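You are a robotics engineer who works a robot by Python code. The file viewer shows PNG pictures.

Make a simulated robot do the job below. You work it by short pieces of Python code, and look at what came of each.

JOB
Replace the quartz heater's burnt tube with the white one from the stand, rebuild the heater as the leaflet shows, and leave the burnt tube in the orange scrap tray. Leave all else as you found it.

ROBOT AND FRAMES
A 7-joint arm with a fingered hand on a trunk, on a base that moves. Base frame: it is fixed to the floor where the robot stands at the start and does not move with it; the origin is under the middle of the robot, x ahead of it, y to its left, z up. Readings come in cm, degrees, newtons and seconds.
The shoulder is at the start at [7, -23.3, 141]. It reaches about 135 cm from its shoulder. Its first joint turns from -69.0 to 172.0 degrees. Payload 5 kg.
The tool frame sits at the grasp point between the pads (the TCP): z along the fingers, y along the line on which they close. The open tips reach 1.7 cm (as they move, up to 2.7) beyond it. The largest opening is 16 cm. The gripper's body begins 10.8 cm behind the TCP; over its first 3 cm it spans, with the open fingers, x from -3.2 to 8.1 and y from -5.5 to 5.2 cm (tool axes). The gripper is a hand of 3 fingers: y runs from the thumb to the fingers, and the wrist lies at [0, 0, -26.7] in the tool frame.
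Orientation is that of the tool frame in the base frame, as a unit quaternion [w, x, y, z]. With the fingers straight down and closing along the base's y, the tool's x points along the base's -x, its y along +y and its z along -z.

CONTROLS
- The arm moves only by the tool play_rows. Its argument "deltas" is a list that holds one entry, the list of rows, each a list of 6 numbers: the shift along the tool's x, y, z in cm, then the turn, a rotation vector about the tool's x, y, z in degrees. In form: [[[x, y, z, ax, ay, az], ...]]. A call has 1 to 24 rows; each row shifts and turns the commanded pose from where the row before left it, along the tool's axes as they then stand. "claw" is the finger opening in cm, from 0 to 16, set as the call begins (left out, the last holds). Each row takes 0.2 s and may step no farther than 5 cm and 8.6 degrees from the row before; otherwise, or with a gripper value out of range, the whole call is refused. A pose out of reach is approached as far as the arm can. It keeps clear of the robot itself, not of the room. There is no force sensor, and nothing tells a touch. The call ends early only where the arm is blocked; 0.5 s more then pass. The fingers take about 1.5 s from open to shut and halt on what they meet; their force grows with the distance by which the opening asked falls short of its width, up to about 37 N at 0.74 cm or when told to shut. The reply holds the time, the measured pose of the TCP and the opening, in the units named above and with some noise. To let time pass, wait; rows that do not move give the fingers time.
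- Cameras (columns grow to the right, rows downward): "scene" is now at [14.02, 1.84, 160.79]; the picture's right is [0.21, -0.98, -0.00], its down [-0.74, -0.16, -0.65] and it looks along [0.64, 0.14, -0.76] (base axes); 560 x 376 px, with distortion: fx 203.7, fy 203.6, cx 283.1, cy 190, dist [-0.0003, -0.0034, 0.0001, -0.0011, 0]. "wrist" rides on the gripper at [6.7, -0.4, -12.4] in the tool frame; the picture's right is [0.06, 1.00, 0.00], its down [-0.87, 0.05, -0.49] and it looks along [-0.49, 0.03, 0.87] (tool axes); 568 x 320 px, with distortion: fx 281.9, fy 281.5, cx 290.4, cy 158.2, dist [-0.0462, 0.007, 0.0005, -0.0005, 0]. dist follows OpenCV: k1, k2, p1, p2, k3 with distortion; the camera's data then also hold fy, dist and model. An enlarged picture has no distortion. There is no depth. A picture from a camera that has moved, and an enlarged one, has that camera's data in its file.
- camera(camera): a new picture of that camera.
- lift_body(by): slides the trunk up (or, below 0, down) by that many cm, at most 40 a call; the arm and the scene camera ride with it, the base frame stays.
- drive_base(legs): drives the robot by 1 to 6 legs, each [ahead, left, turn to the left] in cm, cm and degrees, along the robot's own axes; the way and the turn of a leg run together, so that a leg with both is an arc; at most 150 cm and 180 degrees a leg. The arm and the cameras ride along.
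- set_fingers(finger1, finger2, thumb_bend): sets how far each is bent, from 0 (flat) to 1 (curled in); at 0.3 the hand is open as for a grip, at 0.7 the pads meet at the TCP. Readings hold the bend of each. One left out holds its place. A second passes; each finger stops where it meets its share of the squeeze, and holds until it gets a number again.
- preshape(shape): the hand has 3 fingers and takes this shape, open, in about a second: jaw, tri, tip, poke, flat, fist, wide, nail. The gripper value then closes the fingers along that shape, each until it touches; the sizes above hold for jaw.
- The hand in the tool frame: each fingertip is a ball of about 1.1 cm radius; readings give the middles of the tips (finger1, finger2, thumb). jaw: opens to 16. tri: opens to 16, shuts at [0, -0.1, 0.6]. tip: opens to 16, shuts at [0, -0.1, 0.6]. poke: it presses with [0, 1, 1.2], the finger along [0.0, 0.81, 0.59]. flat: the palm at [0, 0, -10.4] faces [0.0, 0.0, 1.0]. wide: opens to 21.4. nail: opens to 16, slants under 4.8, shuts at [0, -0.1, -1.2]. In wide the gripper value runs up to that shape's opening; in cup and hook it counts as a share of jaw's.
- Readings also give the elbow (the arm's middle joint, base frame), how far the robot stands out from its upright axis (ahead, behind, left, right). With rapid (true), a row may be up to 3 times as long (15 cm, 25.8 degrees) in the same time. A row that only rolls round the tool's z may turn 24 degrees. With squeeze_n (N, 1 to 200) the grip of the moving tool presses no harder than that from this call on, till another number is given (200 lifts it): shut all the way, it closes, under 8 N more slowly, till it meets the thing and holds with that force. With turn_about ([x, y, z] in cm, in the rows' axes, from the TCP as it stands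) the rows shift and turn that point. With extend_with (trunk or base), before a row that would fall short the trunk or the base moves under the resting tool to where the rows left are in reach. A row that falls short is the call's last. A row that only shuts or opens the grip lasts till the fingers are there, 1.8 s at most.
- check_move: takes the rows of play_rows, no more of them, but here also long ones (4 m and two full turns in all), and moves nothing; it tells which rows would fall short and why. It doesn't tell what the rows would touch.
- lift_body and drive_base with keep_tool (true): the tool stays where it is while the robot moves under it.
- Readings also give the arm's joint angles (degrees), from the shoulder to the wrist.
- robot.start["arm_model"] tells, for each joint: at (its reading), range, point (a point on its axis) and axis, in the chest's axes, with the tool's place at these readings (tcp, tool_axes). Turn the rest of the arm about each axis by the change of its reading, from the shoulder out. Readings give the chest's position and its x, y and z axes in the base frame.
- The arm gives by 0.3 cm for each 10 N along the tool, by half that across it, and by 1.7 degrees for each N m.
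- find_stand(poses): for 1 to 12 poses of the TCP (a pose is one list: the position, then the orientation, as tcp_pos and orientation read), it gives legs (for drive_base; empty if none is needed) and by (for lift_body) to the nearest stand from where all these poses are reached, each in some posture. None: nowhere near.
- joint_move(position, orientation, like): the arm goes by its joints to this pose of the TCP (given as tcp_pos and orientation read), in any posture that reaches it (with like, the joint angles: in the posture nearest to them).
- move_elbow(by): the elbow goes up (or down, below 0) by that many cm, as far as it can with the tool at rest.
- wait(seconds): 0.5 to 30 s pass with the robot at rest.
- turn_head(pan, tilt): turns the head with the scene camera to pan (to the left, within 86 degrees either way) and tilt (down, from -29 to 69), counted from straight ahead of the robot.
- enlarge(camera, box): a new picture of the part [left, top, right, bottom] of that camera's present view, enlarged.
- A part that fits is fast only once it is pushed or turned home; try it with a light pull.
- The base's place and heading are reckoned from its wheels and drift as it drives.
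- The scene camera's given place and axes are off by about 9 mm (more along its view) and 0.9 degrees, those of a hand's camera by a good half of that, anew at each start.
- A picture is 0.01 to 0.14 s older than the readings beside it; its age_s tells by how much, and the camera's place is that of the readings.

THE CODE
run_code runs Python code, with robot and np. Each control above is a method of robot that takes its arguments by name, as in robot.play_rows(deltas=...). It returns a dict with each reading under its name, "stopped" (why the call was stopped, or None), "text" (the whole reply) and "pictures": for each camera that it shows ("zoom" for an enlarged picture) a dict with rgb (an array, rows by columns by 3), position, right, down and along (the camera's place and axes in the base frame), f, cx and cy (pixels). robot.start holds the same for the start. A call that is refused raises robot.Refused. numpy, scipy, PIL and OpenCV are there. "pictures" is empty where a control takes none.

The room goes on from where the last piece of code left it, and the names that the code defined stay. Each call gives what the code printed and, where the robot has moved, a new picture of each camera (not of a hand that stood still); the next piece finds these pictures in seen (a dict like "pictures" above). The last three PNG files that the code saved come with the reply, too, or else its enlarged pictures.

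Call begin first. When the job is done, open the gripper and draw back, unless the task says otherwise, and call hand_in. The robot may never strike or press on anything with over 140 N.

Request:
begin()

```text
The code runs in /workdir/runs/start0.
time: 0.0
tcp_pos: [34.86, 33.13, 118.15]
orientation: [-0.001, -0.001, 1.0, 0.0]
finger_gap: 15.99
shape: jaw
bend: [0.3, 0.3, 0.3]
fingertips: [[1.5, 8.94, 0.71], [-1.47, 8.97, 0.67], [-0.04, -9.13, 0.54]]
joint angles: [115.5, -16.5, -88.8, 113.9, -74.0, 19.5, 133.4]
elbow: [54.43, -3.68, 163.74]
trunk travel left (down, up): [-80.0, 14.0]
robot x, y, heading: [0.02, 0.08, -0.2]
stands out: [65.3, 28.0, 43.4, 31.9]
chest position: [0.57, -0.07, 140.93]
chest axes: [[1.0, 0.0, -0.0036], [0.0, 1.0, -0.0001], [0.0036, 0.0001, 1.0]]
head pan, tilt: [12.2, 48.9]
at 0 s; pictures: scene, wrist
```

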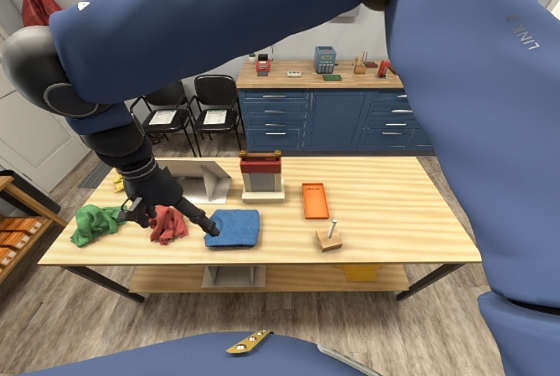

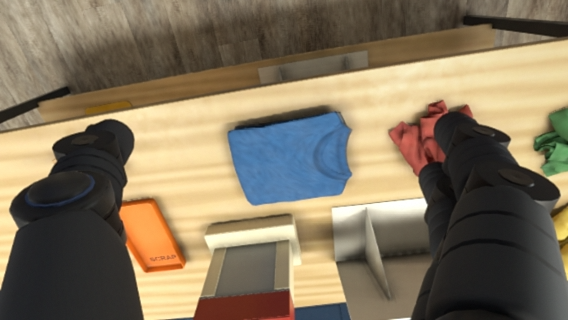

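```python
print(robot.start.keys())
print(robot.start['arm_model'])
for k,v in robot.start['pictures'].items():
    print(k,{a:b for a,b in v.items() if a!='rgb'})
r=robot.enlarge(camera='scene',box=[220,135,360,265])
print(r['text'])
r=robot.enlarge(camera='scene',box=[230,140,295,210])
r=robot.enlarge(camera='scene',box=[120,140,250,230])
```

```text
dict_keys(['stopped', 'text', 'time', 'tcp_pos', 'orientation', 'finger_gap', 'shape', 'bend', 'fingertips', 'joint angles', 'elbow', 'trunk travel left (down, up)', 'robot x, y, heading', 'stands out', 'chest position', 'chest axes', 'head pan, tilt', 'pictures', 'arm_model'])
{'at': [115.5, -16.53, -88.78, 113.88, -74.0, 19.51, 133.45], 'range': [[-66.0, 170.0], [-23.0, 147.0], [-147.0, 147.0], [2.0, 144.0], [-84.0, 84.0], [-115.0, 115.0], [-172.0, 172.0]], 'point': [[6.49, -14.54, 0.08], [6.49, -23.33, 0.08], [21.04, -18.54, 7.08], [54.0, -3.75, 23.04], [31.44, 30.99, 13.14], [33.78, 33.15, 4.27], [33.82, 33.15, -1.23]], 'axis': [[0.0, -1.0, -0.0001], [0.4337, 0.0001, -0.901], [0.8638, 0.2844, 0.4158], [-0.4282, -0.0205, 0.9035], [0.6825, 0.648, 0.3381], [-0.6875, 0.7262, -0.0042], [0.0061, 0.0, -1.0]], 'slides': [False, False, False, False, False, False, False], 'tcp': [33.95, 33.15, -22.4], 'tool_axes': [[-1.0, 0.0003, -0.0061], [0.0003, 1.0, 0.0], [0.0061, 0.0, -1.0]]}
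scene {'position': array([ 14.02,   1.84, 160.79]), 'right': array([ 2.117e-01, -9.773e-01, -7.000e-04]), 'down': array([-0.7392, -0.1597, -0.6543]), 'along': array([ 0.6394,  0.139 , -0.7562]), 'f': 203.7, 'cx': 283.1, 'cy': 190.0, 'fy': 203.6, 'dist': array([-0.0003, -0.0034,  0.0001, -0.0011,  0.    ]), 'model': 'radial', 'age_s': 0.038}
wrist {'position': array([ 28.16,  32.84, 130.55]), 'right': array([-0.0602,  0.9982, -0.002 ]), 'down': array([0.8695, 0.0535, 0.4909]), 'along': array([ 0.4902,  0.0278, -0.8712]), 'f': 281.9, 'cx': 290.4, 'cy': 158.2, 'fy': 281.5, 'dist': array([-0.0462,  0.007 ,  0.0005, -0.0005,  0.    ]), 'model': 'radial', 'age_s': 0.05}
2.88 times; it has an f, cx and cy of its own
at 0 s; pictures: 002_zoom.png, 003_zoom.png, 004_zoom.png
```

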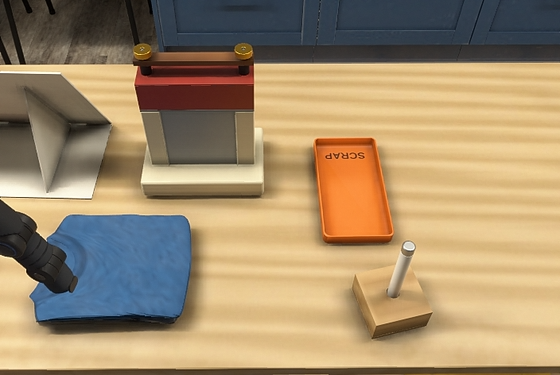

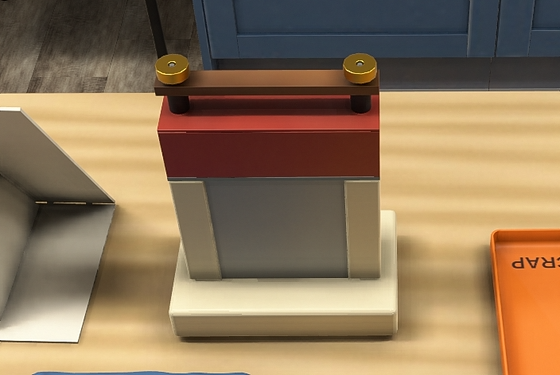

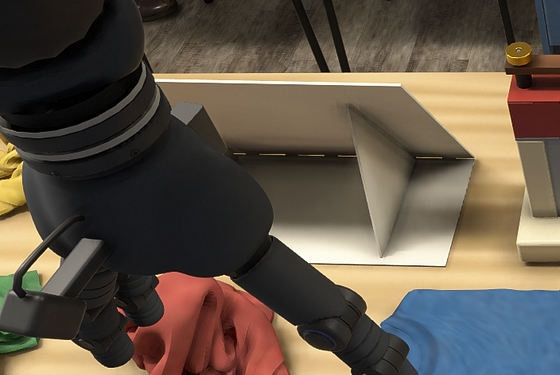

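```python
from PIL import Image
import cv2
def save(img,name,scale=1):
    im=Image.fromarray(np.asarray(img).astype(np.uint8))
    if scale!=1: im=im.resize((int(im.width*scale),int(im.height*scale)),Image.LANCZOS)
    im.save(name)
views={}
for i,(p,t) in enumerate([(65,35),(0,25),(-60,35)]):
    r=robot.turn_head(pan=p,tilt=t)
    pic=r['pictures'].get('scene') or robot.camera(camera='scene')['pictures']['scene']
    views[i]=pic
    save(pic['rgb'],f'v{i}.png',1.6)
print(r['text'])
```

```text
time: 5.1
tcp_pos: [34.9, 33.12, 118.15]
orientation: [-0.001, -0.001, 1.0, 0.0]
finger_gap: 15.99
shape: jaw
bend: [0.3, 0.3, 0.3]
fingertips: [[1.5, 8.94, 0.71], [-1.47, 8.97, 0.67], [-0.04, -9.13, 0.54]]
joint angles: [115.5, -16.5, -88.8, 113.8, -74.0, 19.6, 133.4]
elbow: [54.51, -3.69, 163.85]
trunk travel left (down, up): [-80.0, 14.0]
robot x, y, heading: [0.02, 0.08, -0.2]
stands out: [65.3, 28.0, 43.4, 31.9]
chest position: [0.57, -0.07, 140.93]
chest axes: [[1.0, 0.0, -0.0036], [0.0, 1.0, 0.0], [0.0036, 0.0, 1.0]]
head pan, tilt: [-60.0, 35.0]
at 5 s; pictures: scene, wrist, v0.png, v1.png, v2.png
```

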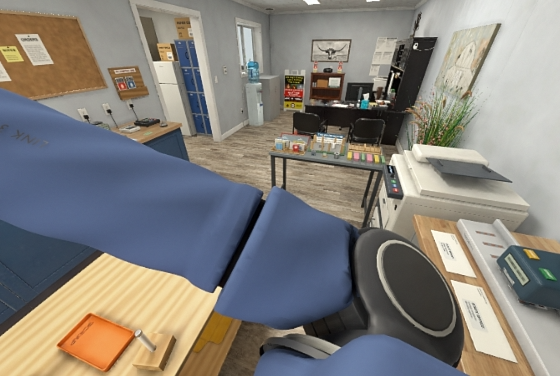

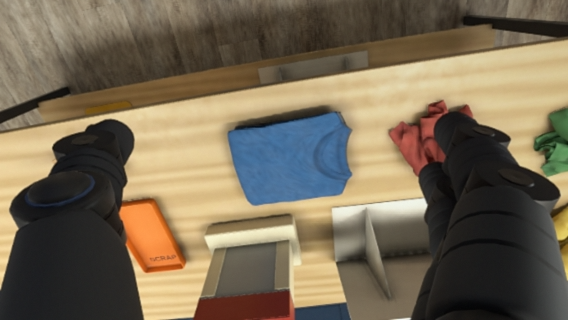

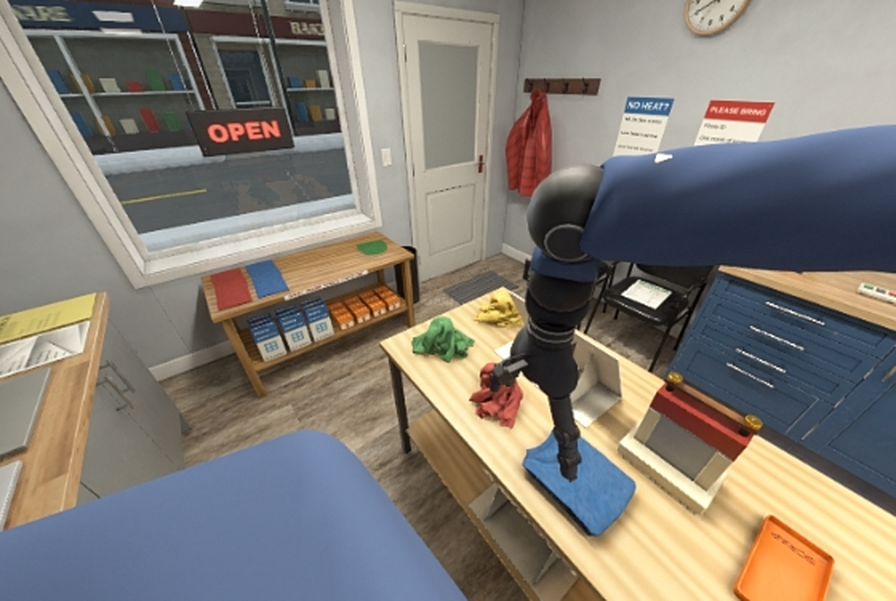

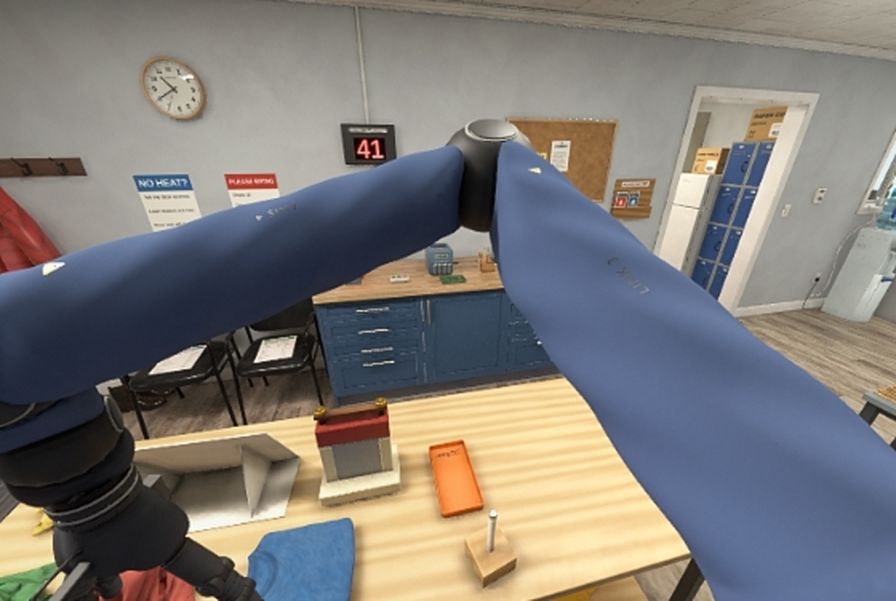

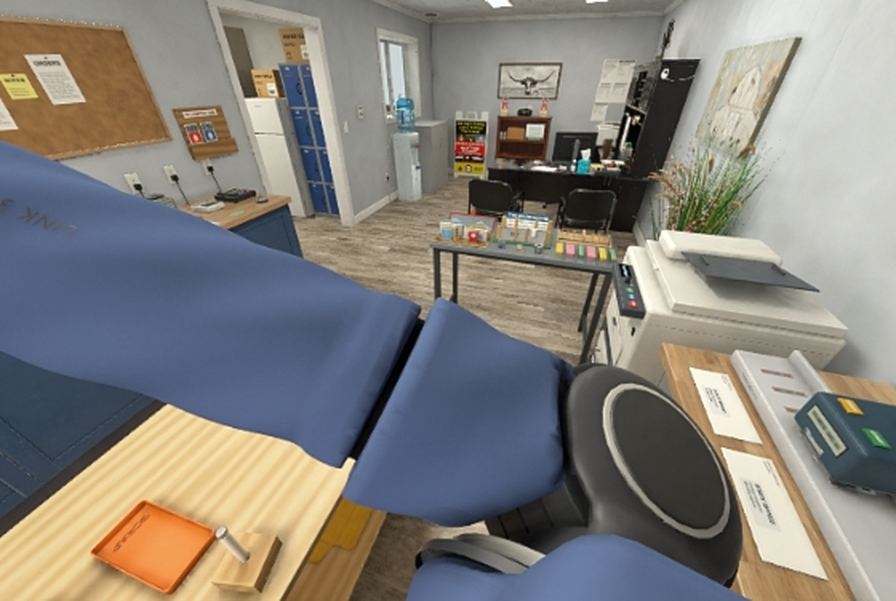

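```python
from scipy.spatial.transform import Rotation as Rot
np.set_printoptions(precision=2,suppress=True,linewidth=150)
def Kof(p): return np.array([[p['f'],0,p['cx']],[0,p.get('fy',p['f']),p['cy']],[0,0,1.]])
def Dof(p):
    d=p.get('dist',None)
    return np.zeros(5) if d is None else np.array(d,float)
def ray(p,u,v):
    n=cv2.undistortPoints(np.array([[[u,v]]],float),Kof(p),Dof(p))[0,0]
    d=n[0]*np.array(p['right'])+n[1]*np.array(p['down'])+np.array(p['along'])
    return np.array(p['position'],float),d/np.linalg.norm(d)
def onz(p,u,v,z):
    o,d=ray(p,u,v); return o+d*(z-o[2])/d[2]
def onplane(p,u,v,pt,n):
    o,d=ray(p,u,v); n=np.array(n,float); return o+d*((np.array(pt)-o)@n)/(d@n)
def tri(obs):
    A=np.zeros((3,3));b=np.zeros(3);rs=[]
    for p,u,v in obs:
        o,d=ray(p,u,v);M=np.eye(3)-np.outer(d,d);A+=M;b+=M@o;rs.append((o,d))
    X=np.linalg.solve(A,b)
    return X,np.array([np.linalg.norm(np.cross(X-o,d)) for o,d in rs])
def proj(p,X):
    X=np.atleast_2d(np.array(X,float))-p['position']
    c=np.stack([X@p['right'],X@p['down'],X@p['along']],1)
    return cv2.projectPoints(c,np.zeros(3),np.zeros(3),Kof(p),Dof(p))[0][:,0]
S0=robot.start['pictures']['scene'];W0=robot.start['pictures']['wrist']
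for n,a,b in [('shirt near right',(256,246),(228,131)),('tray far left',(302,184),(185,267)),('base near right',(284,202),(206,243)),('base near left',(242,202),(294,235)),('leaflet corner',(225,203),(332,208))]:
    print(n,tri([(S0,*a),(W0,*b)]))
for z in (72,75,78):
  print(z,[onz(S0,u,v,z) for u,v in [(38,264),(481,260),(415,157),(115,160)]])
```

```text
shirt near right (array([50.77, 21.68, 78.8 ]), array([0.93, 0.93]))
tray far left (array([90.21,  8.17, 79.87]), array([1.15, 1.15]))
base near right (array([75.19, 15.44, 83.33]), array([2.66, 2.66]))
base near left (array([68.86, 34.67, 86.  ]), array([2.71, 2.71]))
leaflet corner (array([70.67, 45.1 , 77.01]), array([0.71, 0.71]))
72 [array([ 24.12, 114.54,  72.  ]), array([ 67.39, -76.99,  72.  ]), array([136.49, -62.3 ,  72.  ]), array([ 91.32, 132.28,  72.  ])]
75 [array([ 23.78, 110.73,  75.  ]), array([ 65.58, -74.33,  75.  ]), array([132.35, -60.13,  75.  ]), array([ 88.7 , 127.87,  75.  ])]
78 [array([ 23.44, 106.92,  78.  ]), array([ 63.78, -71.67,  78.  ]), array([128.21, -57.97,  78.  ]), array([ 86.09, 123.47,  78.  ])]
at 5 s; pictures: none, as the robot has not moved
```

```python
print('blue cab',onz(S0,248,155,0),onz(S0,410,152,0))
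print('cab top',onz(S0,237,87,90),onz(S0,400,86,90))
print('table legs',onz(S0,140,301,0),onz(S0,399,298,0))
v=views[0]
print('grey cab',onz(v,186/1.6,435/1.6,0),onz(v,108/1.6,293/1.6,90),onz(v,75/1.6,510/1.6,90))
print('bench',onz(v,263/1.6,394/1.6,0),onz(v,412/1.6,326/1.6,0))
v=views[2]
print('counter right',onz(v,662/1.6,345/1.6,90),onz(v,700/1.6,450/1.6,90))
print('small table',onz(v,437/1.6,246/1.6,75),onz(v,615/1.6,272/1.6,75))
r=robot.turn_head(pan=85,tilt=60)
```

```text
blue cab [196.38  85.46   0.  ] [ 244.71 -110.15    0.  ]
cab top [174.84  75.23  90.  ] [205.52 -55.65  90.  ]
table legs [ 26.67 108.5    0.  ] [ 67.48 -71.54   0.  ]
grey cab [-80.19 167.85   0.  ] [-72.01 171.1   90.  ] [-48.49  69.34  90.  ]
bench [-41.62 181.26   0.  ] [ 64.93 205.75   0.  ]
counter right [  -9.65 -113.24   90.  ] [-19.24 -75.89  90.  ]
small table [ 113.33 -167.33   75.  ] [  11.24 -188.66   75.  ]
at 8 s; pictures: scene, wrist
```

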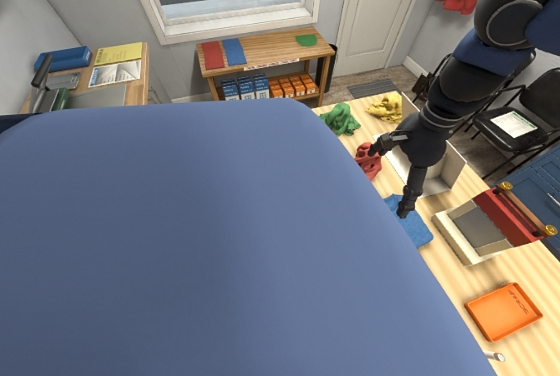

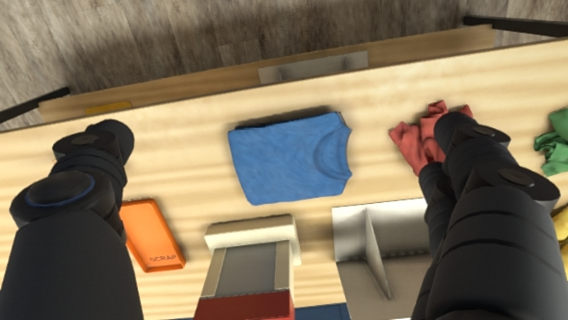

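```python
def q2R(q): return Rot.from_quat([q[1],q[2],q[3],q[0]]).as_matrix()
def R2q(R):
    x,y,z,w=Rot.from_matrix(R).as_quat(); return [float(w),float(x),float(y),float(z)]
ST={}
def sync(r):
    ST['p']=np.array(r['tcp_pos'],float);ST['R']=q2R(r['orientation']);ST['r']=r
def brief(r):
    print('t',r['time'],'tcp',r['tcp_pos'],'q',r['orientation'],'gap',r['finger_gap'],'stop',r['stopped'],'j',r['joint angles'],'elbow',r['elbow'],'base',r['robot x, y, heading'])
r=robot.turn_head(pan=20,tilt=45)
r=robot.drive_base(legs=[[6,1,12.7]]);brief(r)
if not r['stopped']:
    r=robot.drive_base(legs=[[0,60,0]]);print(r['text'])
sync(r)
```

```text
t 11.3 tcp [32.72, 41.84, 118.2] q [0.0, -0.111, 0.994, 0.0] gap 16.0 stop None j [115.5, -16.5, -88.8, 113.9, -74.0, 19.6, 133.4] elbow [60.09, 9.84, 163.66] base [6.11, 1.44, 12.6]
time: 15.0
tcp_pos: [19.25, 100.88, 118.17]
orientation: [-0.001, -0.112, 0.994, 0.0]
finger_gap: 16.0
shape: jaw
bend: [0.3, 0.3, 0.3]
fingertips: [[1.47, 8.98, 0.61], [-1.51, 9.02, 0.62], [-0.04, -9.13, 0.54]]
joint angles: [115.5, -16.5, -88.8, 113.8, -74.0, 19.6, 133.4]
elbow: [46.78, 69.25, 163.79]
trunk travel left (down, up): [-80.0, 14.0]
robot x, y, heading: [-7.54, 60.44, 12.8]
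stands out: [65.3, 28.0, 43.3, 32.0]
chest position: [-6.85, 60.83, 140.92]
chest axes: [[0.9749, 0.2226, -0.0036], [-0.2226, 0.9749, 0.0007], [0.0037, 0.0002, 1.0]]
head pan, tilt: [20.1, 45.1]
at 15 s; pictures: scene, wrist
```

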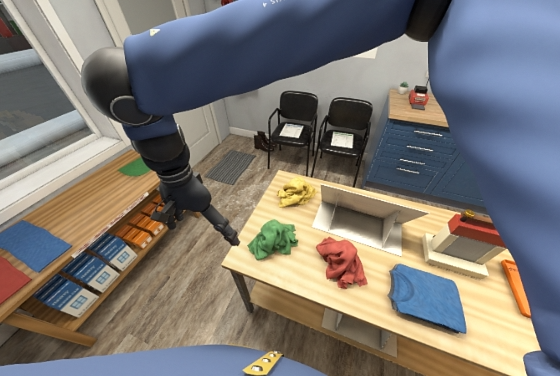

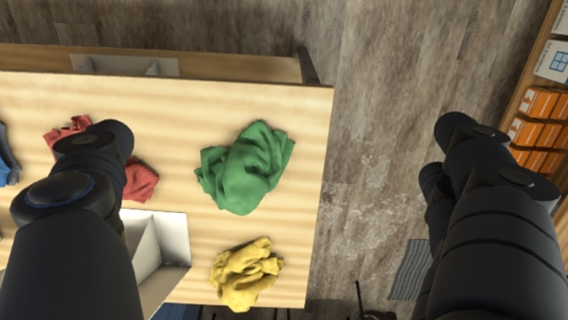

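```python
S1=seen['scene'];W1=seen['wrist']
print('corner near',tri([(S0,38,264),(S1,222,264),(W1,333,87)]))
print('corner far',tri([(S1,279,169),(W1,305,308)]))
print('leaf top right',tri([(S0,213.1,160.3),(S1,428,211)]))
print('leaf base right',tri([(S0,225,203),(S1,402,255)]))
print('leaf base left',tri([(W1,188,213),(S1,313,224)]))
print('leaf top left',onz(S1,321,183,97))
TH=np.radians(12.75)
A_=np.array([np.cos(TH),np.sin(TH),0]);B_=np.array([-np.sin(TH),np.cos(TH),0]);Z_=np.array([0,0,1.])
RT=np.stack([A_,B_,Z_],1)
def T(X): return RT.T@np.array(X,float)   # base->table
def Wd(X): return RT@np.array(X,float)    # table->base
print(T(r['chest position']))
z=robot.enlarge(camera='scene',box=[300,165,440,265])
z=robot.enlarge(camera='scene',box=[310,295,410,370])
```

```text
corner near (array([ 24.43, 111.37,  74.65]), array([0.62, 0.11, 0.54]))
corner far (array([ 90.92, 126.04,  77.49]), array([1.11, 1.11]))
leaf top right (array([ 75.71,  47.22, 100.9 ]), array([0.37, 0.37]))
leaf base right (array([71.33, 45.61, 75.23]), array([0.22, 0.22]))
leaf base left (array([64.97, 87.28, 75.59]), array([0.25, 0.25]))
leaf top left [72.37 89.4  97.  ]
[  6.74  60.84 140.92]
at 15 s; pictures: 018_zoom.png, 019_zoom.png
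```

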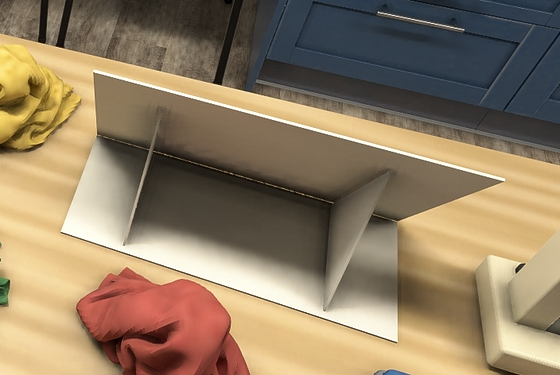

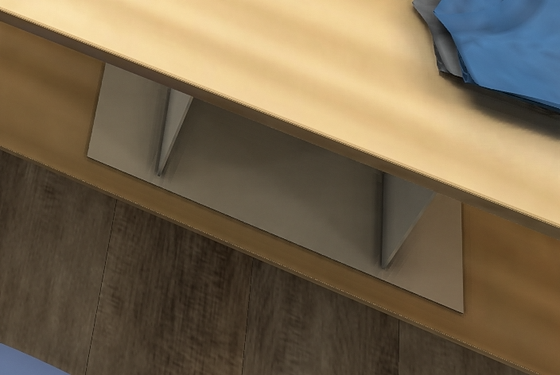

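```python
def mkrows(p0,R0,p1,R1,step=4.0,ang=7.5,n=None):
    rv=Rot.from_matrix(R0.T@R1).as_rotvec()
    if n is None: n=max(1,int(np.ceil(np.linalg.norm(p1-p0)/step-1e-9)),int(np.ceil(np.degrees(np.linalg.norm(rv))/ang-1e-9)))
    rows=[];R=R0.copy();dR=Rot.from_rotvec(rv/n).as_matrix()
    for i in range(n):
        d=R.T@((p1-p0)/n)
        rows.append([float(x) for x in list(d)+list(np.degrees(rv/n))]);R=R@dR
    return rows
def apply_rows(p,R,rows):
    for w in rows:
        p=p+R@np.array(w[:3]);R=R@Rot.from_rotvec(np.radians(w[3:])).as_matrix()
    return p,R
def play(rows,**kw):
    r=None
    for i in range(0,len(rows),24):
        ch=rows[i:i+24]
        r=robot.play_rows(deltas=[ch],**kw)
        ST['p'],ST['R']=apply_rows(ST['p'],ST['R'],ch);ST['r']=r
        if r['stopped']:
            print('STOPPED',r['text']);sync(r);raise RuntimeError('stopped')
    return r
def goto(p=None,R=None,step=4.0,ang=7.5,quiet=False,**kw):
    p=ST['p'] if p is None else np.array(p,float);R=ST['R'] if R is None else R
    r=play(mkrows(ST['p'],ST['R'],p,R,step,ang),**kw)
    if not quiet: rep(r)
    return r
def rep(r):
    e=np.array(r['tcp_pos'])-ST['p'];er=np.degrees(Rot.from_matrix(q2R(r['orientation'])@ST['R'].T).as_rotvec())
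    print('t',r['time'],'tcpT',T(r['tcp_pos']),'errT',T(e),'errR',T(er),'gap',r['finger_gap'],'j',r['joint angles'],'elbT',T(r['elbow']))
def chk(poses):
    p,R=ST['p'],ST['R'];rows=[]
    for p1,R1 in poses:
        rows+=mkrows(p,R,np.array(p1,float),R1,step=20,ang=30);p,R=np.array(p1,float),R1
    print(len(rows),robot.check_move(deltas=[rows])['text'])
def Rtool(yaw,tilt=0):
    # yaw: heading of the tool x axis in the table frame; tilt: turn about tool y (positive: fingers swing toward +x)
    x=np.array([np.cos(np.radians(yaw)),np.sin(np.radians(yaw)),0]);z=np.array([0,0,-1.]);y=np.cross(z,x)
    return RT@np.stack([x,y,z],1)@Rot.from_euler('y',tilt,degrees=True).as_matrix()
print(T(ST['p']),T([80,69,88]))
chk([(Wd([60,70,122]),Rtool(180)),(Wd([70,60,122]),Rtool(-90)),(Wd([85,52,122]),Rtool(0)),(Wd([110,50,118]),Rtool(0,-10)),(Wd([110,49,104]),Rtool(0,-18))])
chk([(Wd([60,70,122]),Rtool(180)),(Wd([70,60,122]),Rtool(90)),(Wd([85,52,122]),Rtool(0)),(Wd([110,50,118]),Rtool(0,-10)),(Wd([110,49,104]),Rtool(0,-18))])
```

```text
[ 41.04  94.14 118.17] [93.26 49.64 88.  ]
11 would fall short: row 10, 11 (row 10: joint 3, 5 at its end (1 is at the shoulder); short by 3.5 cm and 1.0 degrees; another posture of the arm reaches the last pose; with extend_with the robot looks for a place from which the rows are in reach)
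fingertips at the last pose, as now bent (base frame): [[99.5, 63.5, 103.2], [96.7, 62.8, 104.2], [94.1, 80.9, 103.8]]
11 would fall short: row 5, 6, 7, 8, 9, 10, 11 (row 5: joint 5, 7 at its end (1 is at the shoulder); short by 1.4 cm and 10.0 degrees; another posture of the arm reaches the last pose; with extend_with the robot looks for a place from which the rows are in reach)
fingertips at the last pose, as now bent (base frame): [[99.5, 63.5, 103.2], [96.7, 62.8, 104.2], [94.1, 80.9, 103.8]]
at 15 s; pictures: scene, wrist
```

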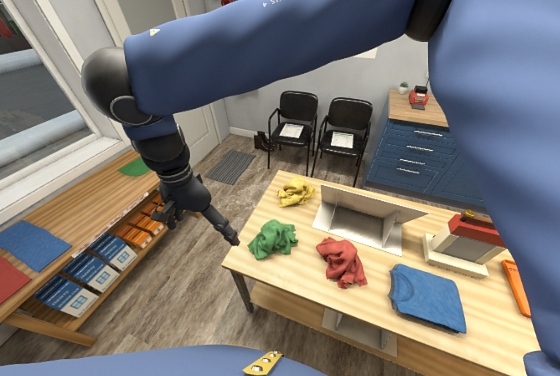

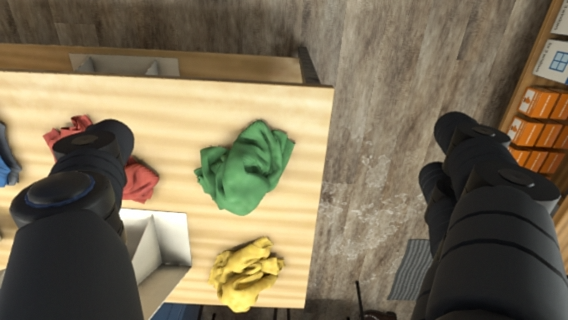

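```python
goto(Wd([60,70,122]),Rtool(180));goto(Wd([70,60,122]),Rtool(-90));goto(Wd([85,52,122]),Rtool(0));goto(Wd([109,50,116]),Rtool(0,-5))
robot.preshape(shape='wide')
```

```text
t 17.8 tcpT [ 59.93  69.9  122.05] errT [-0.07 -0.1   0.05] errR [0.01 0.11 0.11] gap 16.0 j [122.7, 13.0, -102.7, 122.6, -68.3, 24.0, 110.6] elbT [ 60.17  28.84 170.49]
t 21.4 tcpT [ 69.9   59.98 122.14] errT [-0.1  -0.02  0.14] errR [ 0.02  0.16 -0.25] gap 16.0 j [127.9, 20.5, -115.9, 117.2, -63.7, 26.2, 5.1] elbT [ 56.64  21.17 172.61]
t 24.3 tcpT [ 84.85  52.21 122.27] errT [-0.15  0.21  0.27] errR [0.03 0.23 0.34] gap 16.0 j [128.3, 20.2, -127.7, 99.6, -61.9, 31.5, -105.0] elbT [ 56.92  21.   172.53]
t 26.8 tcpT [108.92  50.07 116.13] errT [-0.08  0.07  0.13] errR [-0.04 -0.15 -0.11] gap 16.0 j [110.0, -0.3, -143.2, 42.9, -70.5, 54.9, -138.7] elbT [ 66.8   40.34 157.38]
at 28 s; pictures: scene, wrist
```

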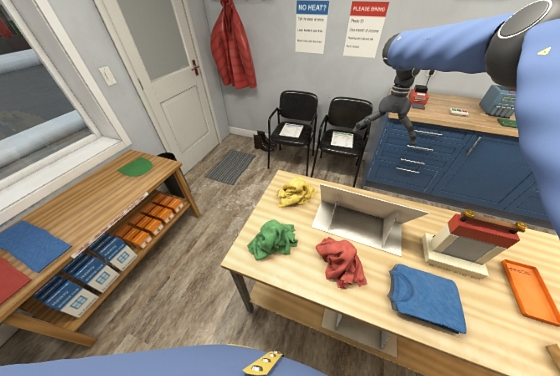

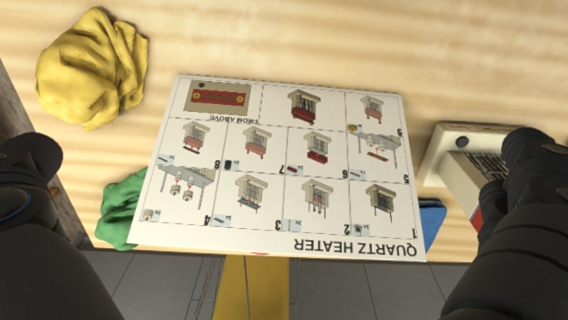

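```python
W2=seen['wrist']
r=robot.lift_body(by=-10);sync(r);rep(r)
def zoom(cam,box,name=None,rot=False,scale=1):
    z=robot.enlarge(camera=cam,box=[int(b) for b in box])['pictures']['zoom']
    if name: save(z['rgb'][::-1,::-1] if rot else z['rgb'],name,scale)
    return z
W3=robot.camera(camera='wrist')['pictures']['wrist']
z=zoom('wrist',[80,40,480,300],'a.png',True,1.8)
print(z['rgb'].shape)
```

```text
t 29.4 tcpT [108.71  50.08 106.16] errT [0. 0. 0.] errR [0. 0. 0.] gap 21.43 j [110.4, -0.4, -144.2, 43.7, -68.8, 55.5, -137.3] elbT [ 67.13  40.32 147.72]
(319, 568, 3)
at 29 s; pictures: scene, wrist, a.png
```

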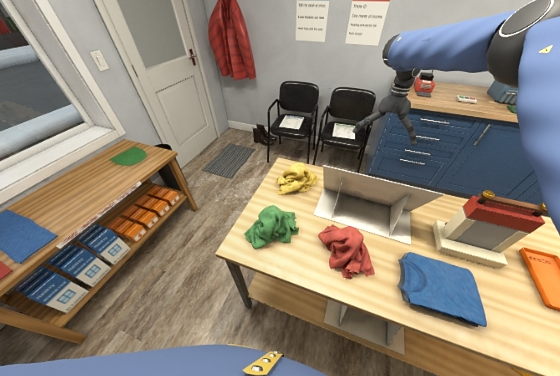

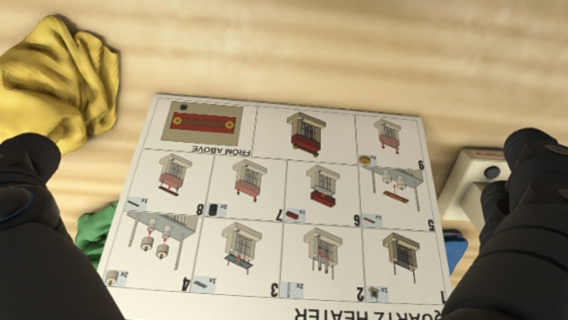

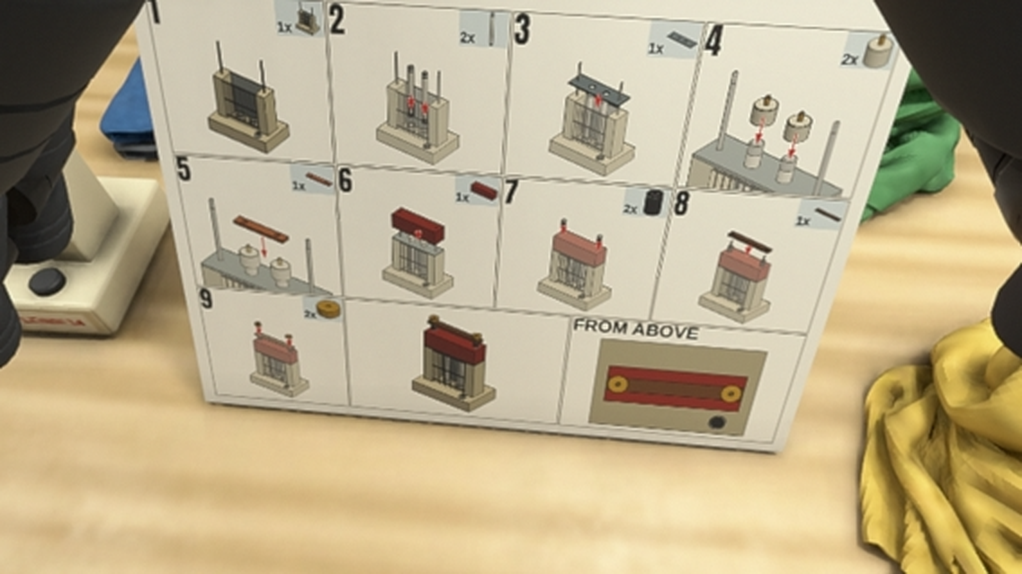

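```python
def zs(cam,boxes,name,rot=False,cols=2):
    ims=[]
    for b in boxes:
        z=zoom(cam,b);im=z['rgb'];ims.append(im[::-1,::-1] if rot else im)
    rows=[np.hstack(ims[i:i+cols]) for i in range(0,len(ims),cols)]
    save(np.vstack(rows),name)
def bx(cx,cy,w=130): return [cx-w/2,cy-w*0.28,cx+w/2,cy+w*0.28]
zs('wrist',[bx(400,262,150),bx(322,260,150),bx(238,256,150),bx(155,250,150)],'a.png',True)
zs('wrist',[bx(395,196),bx(322,192),bx(248,188),bx(172,182)],'b.png',True)
zs('wrist',[bx(385,140,110),bx(305,134,110),bx(205,128,110),bx(485,180,130)],'c.png',True)
```

```text
at 29 s; pictures: a.png, b.png, c.png
```

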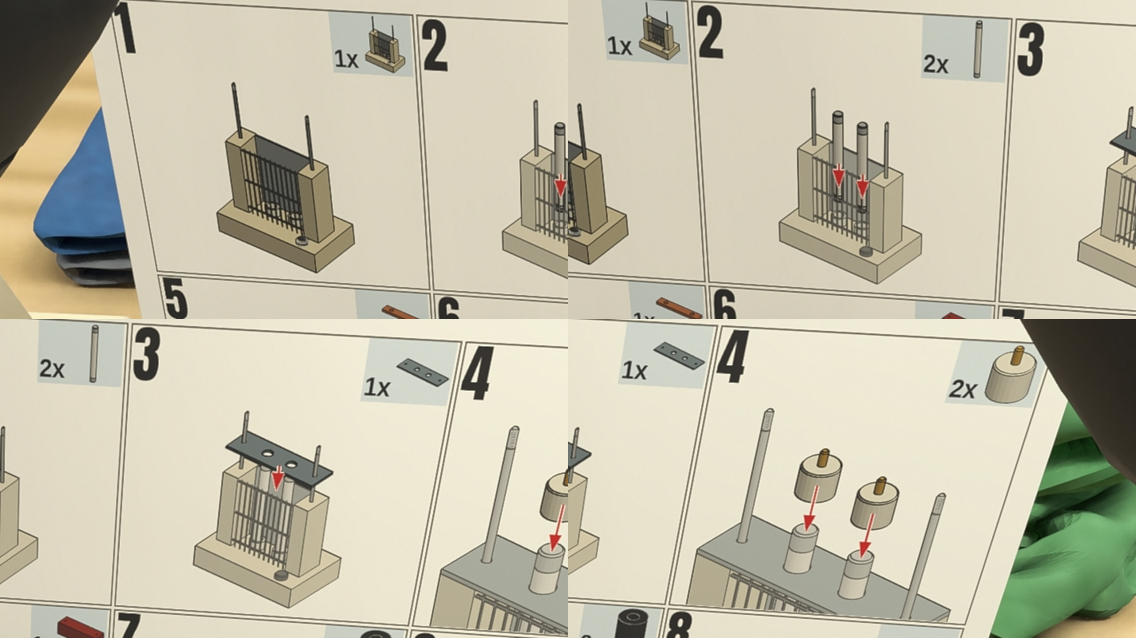

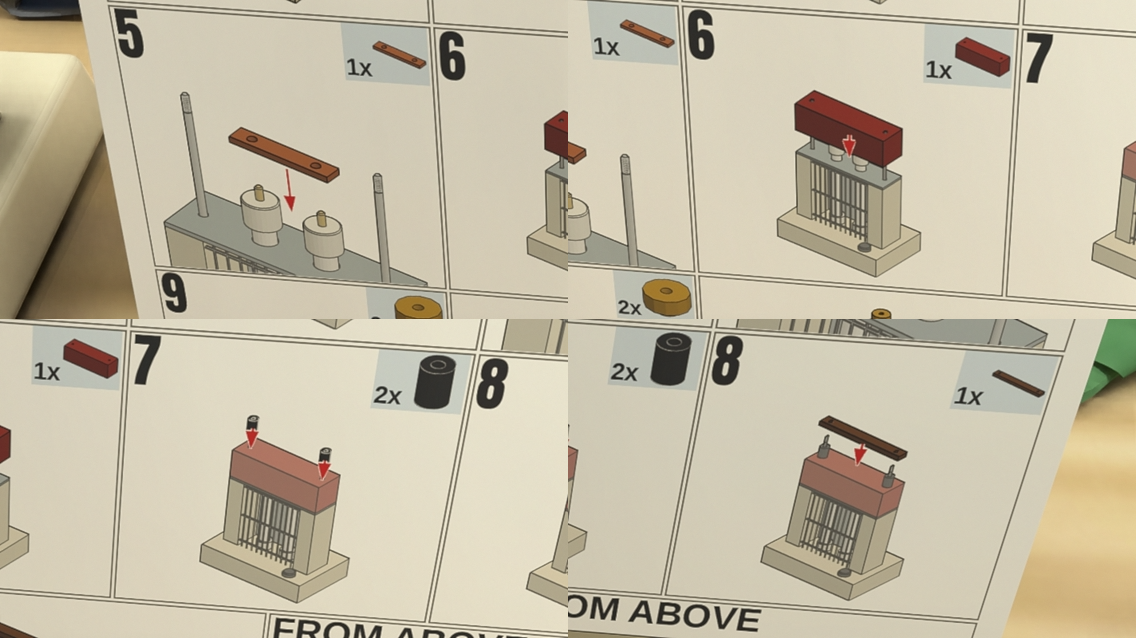

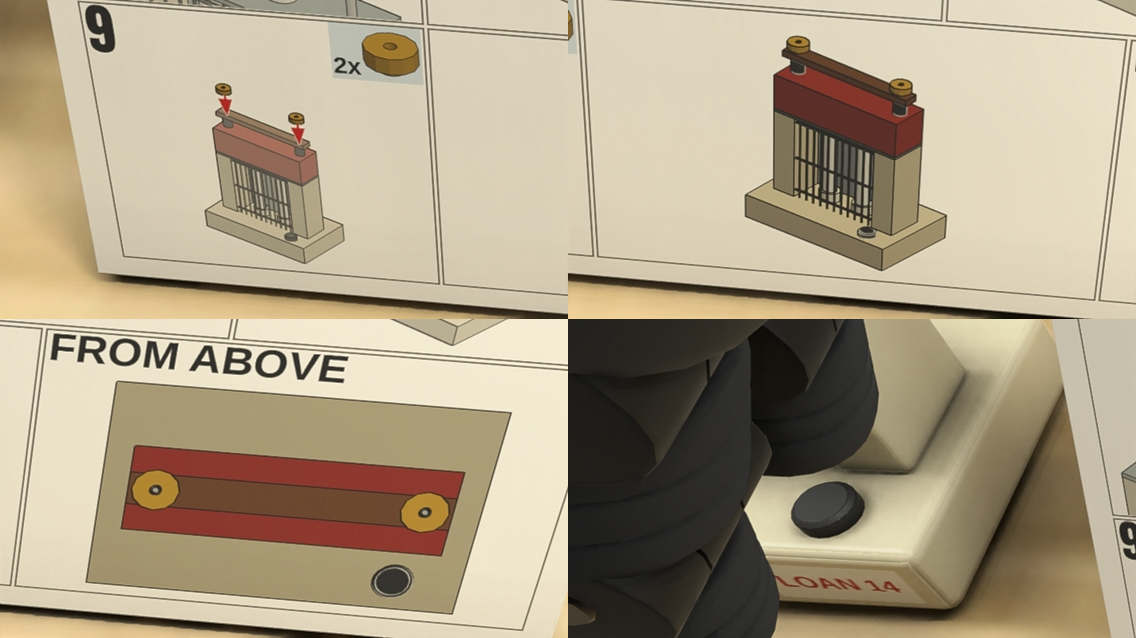

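```python
r=robot.lift_body(by=12);sync(r);rep(r)
r=robot.drive_base(legs=[[4,-46,0]]);sync(r);rep(r);brief(r)
r=robot.turn_head(pan=-8,tilt=42)
```

```text
t 31.6 tcpT [108.84  50.18 118.04] errT [0. 0. 0.] errR [0. 0. 0.] gap 21.43 j [110.3, -0.4, -144.0, 43.5, -69.3, 55.4, -137.7] elbT [ 67.23  40.31 159.48]
t 35.1 tcpT [113.11   4.32 118.04] errT [0. 0. 0.] errR [0. 0. 0.] gap 21.43 j [110.4, -0.3, -143.9, 43.6, -69.3, 55.4, -137.7] elbT [ 71.28  -5.39 159.53]
t 35.1 tcp [109.37, 29.18, 118.04] q [0.004, 0.993, 0.11, -0.042] gap 21.43 stop None j [110.4, -0.3, -143.9, 43.6, -69.3, 55.4, -137.7] elbow [70.71, 10.47, 159.53] base [6.7, 17.0, 12.9]
at 36 s; pictures: scene, wrist
```

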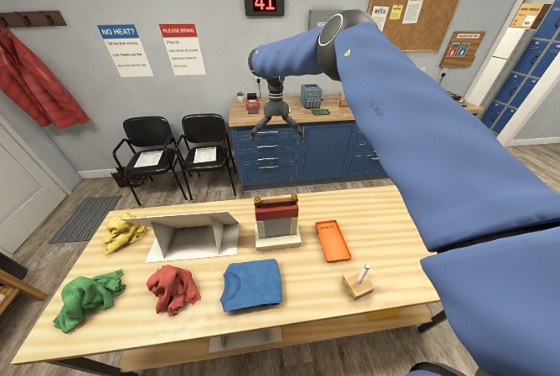

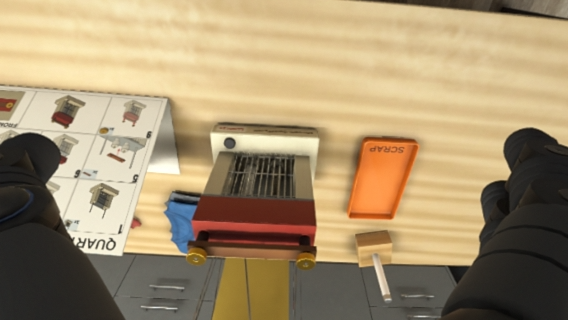

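```python
W4=seen['wrist'];S4=seen['scene']
r=robot.lift_body(by=-16);sync(r);rep(r)
W5=robot.camera(camera='wrist')['pictures']['wrist']
z=zoom('wrist',[130,130,390,320],'a.png',True,1.8)
```

```text
t 39.1 tcpT [112.98   4.53 102.16] errT [0. 0. 0.] errR [0. 0. 0.] gap 21.43 j [110.2, -0.4, -143.9, 43.2, -69.5, 55.4, -137.9] elbT [ 71.42  -5.31 143.63]
at 39 s; pictures: scene, wrist, a.png
```

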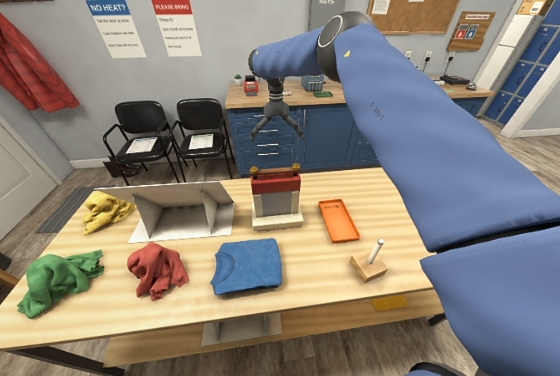

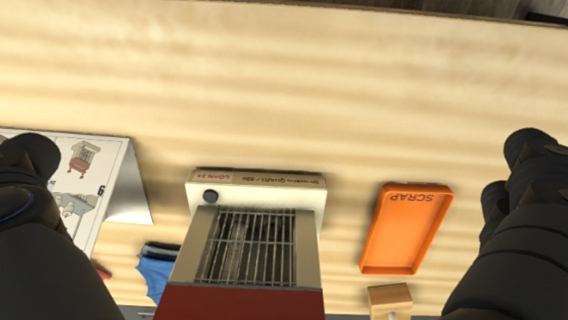

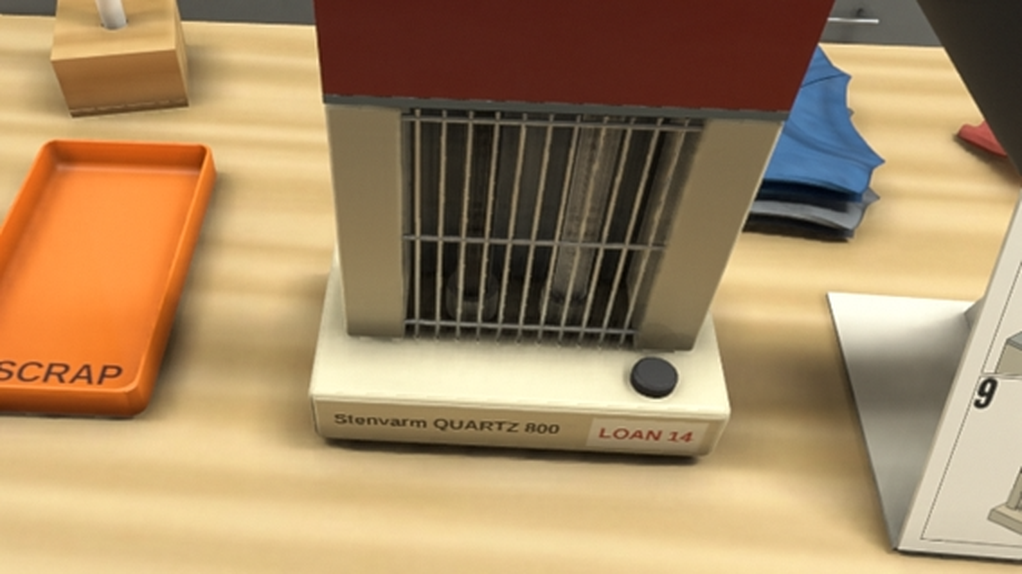

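```python
r=robot.lift_body(by=16);sync(r);rep(r)
robot.preshape(shape='jaw')
goto(Wd([95,3,120]),Rtool(-20));goto(Wd([85,-3,118]),Rtool(-90))
for i in range(4):
    r=robot.wait(seconds=0.5);c=robot.camera(camera='wrist')['pictures']['wrist']
    print(r['tcp_pos'],r['orientation'],c['position'].tolist(),c['right'].tolist(),c['along'].tolist())
```

```text
t 41.5 tcpT [113.08   4.45 118.06] errT [0. 0. 0.] errR [0. 0. 0.] gap 21.43 j [110.4, -0.4, -143.8, 43.3, -69.7, 55.4, -138.0] elbT [ 70.9   -5.27 159.64]
t 44.6 tcpT [ 95.12   2.78 120.23] errT [ 0.12 -0.22  0.23] errR [ 0.19 -0.17  0.03] gap 15.95 j [118.9, 23.3, -121.3, 90.7, -70.5, 25.7, -95.1] elbT [ 64.7  -26.94 166.84]
t 47.1 tcpT [ 84.74  -3.15 118.18] errT [-0.26 -0.15  0.18] errR [ 0.02  0.16 -0.09] gap 15.95 j [119.8, 34.4, -118.9, 107.9, -72.0, 19.5, -19.4] elbT [ 60.5  -36.85 165.22]
[83.52, 15.45, 118.37] [-0.002, 0.781, -0.625, -0.001] [85.24, 9.09, 130.56] [-0.9598, -0.2808, -0.0022] [-0.1372, 0.4755, -0.869]
[83.53, 15.46, 118.35] [-0.002, 0.782, -0.624, -0.002] [85.26, 9.11, 130.55] [-0.9596, -0.2813, -0.0018] [-0.1377, 0.4752, -0.869]
[83.53, 15.48, 118.36] [-0.002, 0.782, -0.624, -0.001] [85.26, 9.12, 130.55] [-0.9596, -0.2814, -0.0019] [-0.1377, 0.4752, -0.8691]
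[83.53, 15.48, 118.36] [-0.002, 0.782, -0.624, -0.001] [85.26, 9.12, 130.55] [-0.9596, -0.2814, -0.0019] [-0.1376, 0.4752, -0.8691]
at 49 s; pictures: scene, wrist
```

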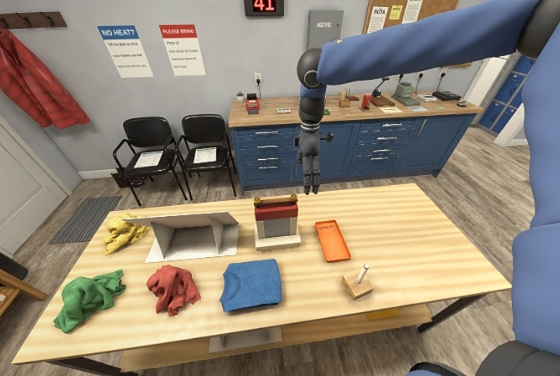

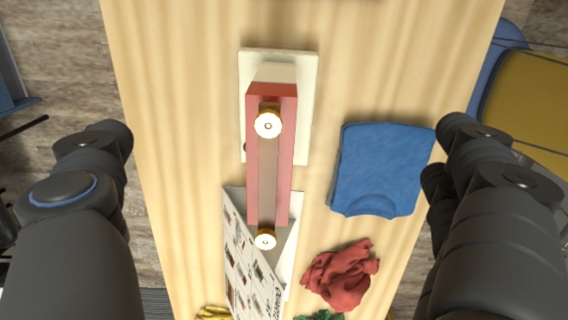

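```python
zs('wrist',[bx(268,125,95),bx(265,240,95)],'a.png')
z=zoom('wrist',bx(268,125,95));print({a:b for a,b in z.items() if a!='rgb'})
c=seen['wrist']
print(T(tri([(c,268,126),(W4,306,263)])[0]),T(tri([(c,265,241),(W4,196,257)])[0]))
```

```text
{'position': array([ 85.26,   9.12, 130.55]), 'right': array([-0.96, -0.28, -0.  ]), 'down': array([-0.25,  0.83,  0.49]), 'along': array([-0.14,  0.48, -0.87]), 'f': 1679.0, 'cx': 421.0, 'cy': 361.2, 'age_s': 0.038}
[ 86.66   0.96 105.56] [ 86.7   16.42 105.45]
at 49 s; pictures: a.png
```

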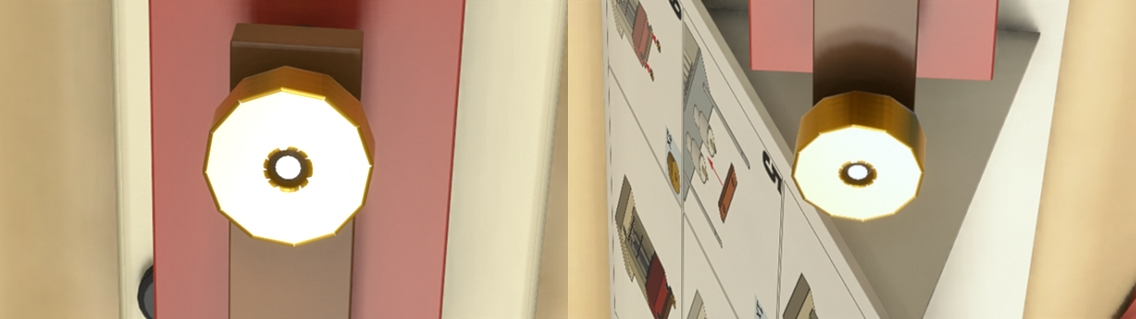

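```python
def cam(c='wrist'): return robot.camera(camera=c)['pictures'][c]
def zoomat(X,w=95,c=None,name='wrist'):
    c=c or cam(name);u,v=proj(c,X)[0]
    W,H=(568,320) if name=='wrist' else (560,376)
    h=w*H/W
    if not(0<=u<W and 0<=v<H): return None
    l=int(round(np.clip(u-w/2,0,W-w)));t=int(round(np.clip(v-h/2,0,H-h-1)))
    return robot.enlarge(camera=name,box=[l,t,l+int(w),t+int(round(h))])['pictures']['zoom']
N1=Wd([86.66,0.96,105.5]);N2=Wd([86.7,16.42,105.5])
CAL=[]
def calview():
    r=robot.wait(seconds=0.8);c=cam()
    CAL.append(dict(r=r,c=c,z=[zoomat(N1,95,c),zoomat(N2,95,c)]))
calview()
for p,yaw,tilt in [([86.7,3,112],-90,0),([83,6,113],-135,0),([86,8.7,113],-180,0),([84,12,114],135,0),([86,8.7,122],180,0),([88,4,114],-45,0),([87,8.7,113],0,0),([89,12,114],40,0),([86.7,8.7,123],0,10),([86.7,5,114],-90,15)]:
    R=Rtool(yaw,tilt)
    if np.degrees(Rot.from_matrix(ST['R'].T@R).magnitude())>120: goto(Wd([86,6,120]),Rtool(-90),quiet=True)
    goto(Wd(p),R);calview()
def sheet(ims,name,cols=4,size=None):
    ims=[cv2.resize(np.ascontiguousarray(i),size,interpolation=cv2.INTER_AREA) if size else i for i in ims]
    while len(ims)%cols: ims.append(np.zeros_like(ims[0]))
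    save(np.vstack([np.hstack(ims[i:i+cols]) for i in range(0,len(ims),cols)]),name)
sheet([z['rgb'] if z else np.zeros((320,568,3),np.uint8) for v in CAL for z in v['z']],'a.png',4,(284,160))
```

```text
t 51.6 tcpT [ 86.65   3.01 112.16] errT [-0.05  0.01  0.16] errR [ 0.16 -0.02  0.07] gap 15.95 j [114.1, 28.2, -118.7, 104.4, -68.5, 16.1, -16.0] elbT [ 64.73 -31.8  161.91]
t 54.2 tcpT [ 82.95   5.88 113.17] errT [-0.05 -0.12  0.17] errR [0.33 0.1  0.15] gap 15.95 j [114.1, 27.7, -115.8, 108.8, -69.8, 15.5, 34.1] elbT [ 65.1  -31.34 162.44]
t 56.7 tcpT [ 86.05   8.58 113.16] errT [ 0.05 -0.12  0.16] errR [ 0.14  0.22 -0.12] gap 15.95 j [112.9, 24.0, -115.1, 103.2, -70.4, 16.9, 77.7] elbT [ 66.65 -27.76 161.93]
t 59.3 tcpT [ 83.93  11.91 114.2 ] errT [-0.07 -0.09  0.2 ] errR [-0.01 -0.26 -0.02] gap 15.95 j [112.8, 22.3, -112.5, 105.2, -71.6, 16.3, 126.7] elbT [ 67.24 -26.11 161.99]
t 62.3 tcpT [ 85.8    8.22 122.16] errT [-0.2  -0.48  0.16] errR [ 0.37  0.19 -0.23] gap 15.95 j [121.5, 23.7, -116.8, 103.4, -70.3, 24.8, 77.6] elbT [ 63.33 -27.47 168.95]
t 67.7 tcpT [ 87.84   3.79 114.24] errT [-0.16 -0.21  0.24] errR [0.11 0.2  0.2 ] gap 15.95 j [120.8, 24.0, -127.3, 103.0, -60.7, 22.1, -59.6] elbT [ 63.78 -28.1  167.81]
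t 70.0 tcpT [ 86.97   8.49 113.24] errT [-0.03 -0.21  0.24] errR [-0.    0.    0.11] gap 15.95 j [120.2, 20.0, -126.9, 103.5, -58.7, 21.4, -99.7] elbT [ 65.29 -24.29 168.11]
t 72.4 tcpT [ 88.86  11.65 114.13] errT [-0.14 -0.35  0.13] errR [ 0.39 -0.14 -0.03] gap 15.95 j [121.1, 15.8, -128.2, 99.6, -56.7, 24.5, -138.9] elbT [ 65.99 -20.45 169.23]
t 74.8 tcpT [ 86.64   8.54 122.98] errT [-0.06 -0.16 -0.02] errR [ 0.48 -0.1   0.09] gap 15.95 j [126.8, 23.6, -121.4, 109.8, -62.8, 16.0, -96.5] elbT [ 60.81 -27.95 172.94]
t 78.7 tcpT [ 86.62   4.87 114.08] errT [-0.08 -0.13  0.08] errR [ 0.28 -0.01 -0.14] gap 15.95 j [120.0, 14.5, -126.9, 101.0, -72.5, 20.7, -11.8] elbT [ 66.19 -19.37 168.42]
at 79 s; pictures: scene, wrist, a.png
```

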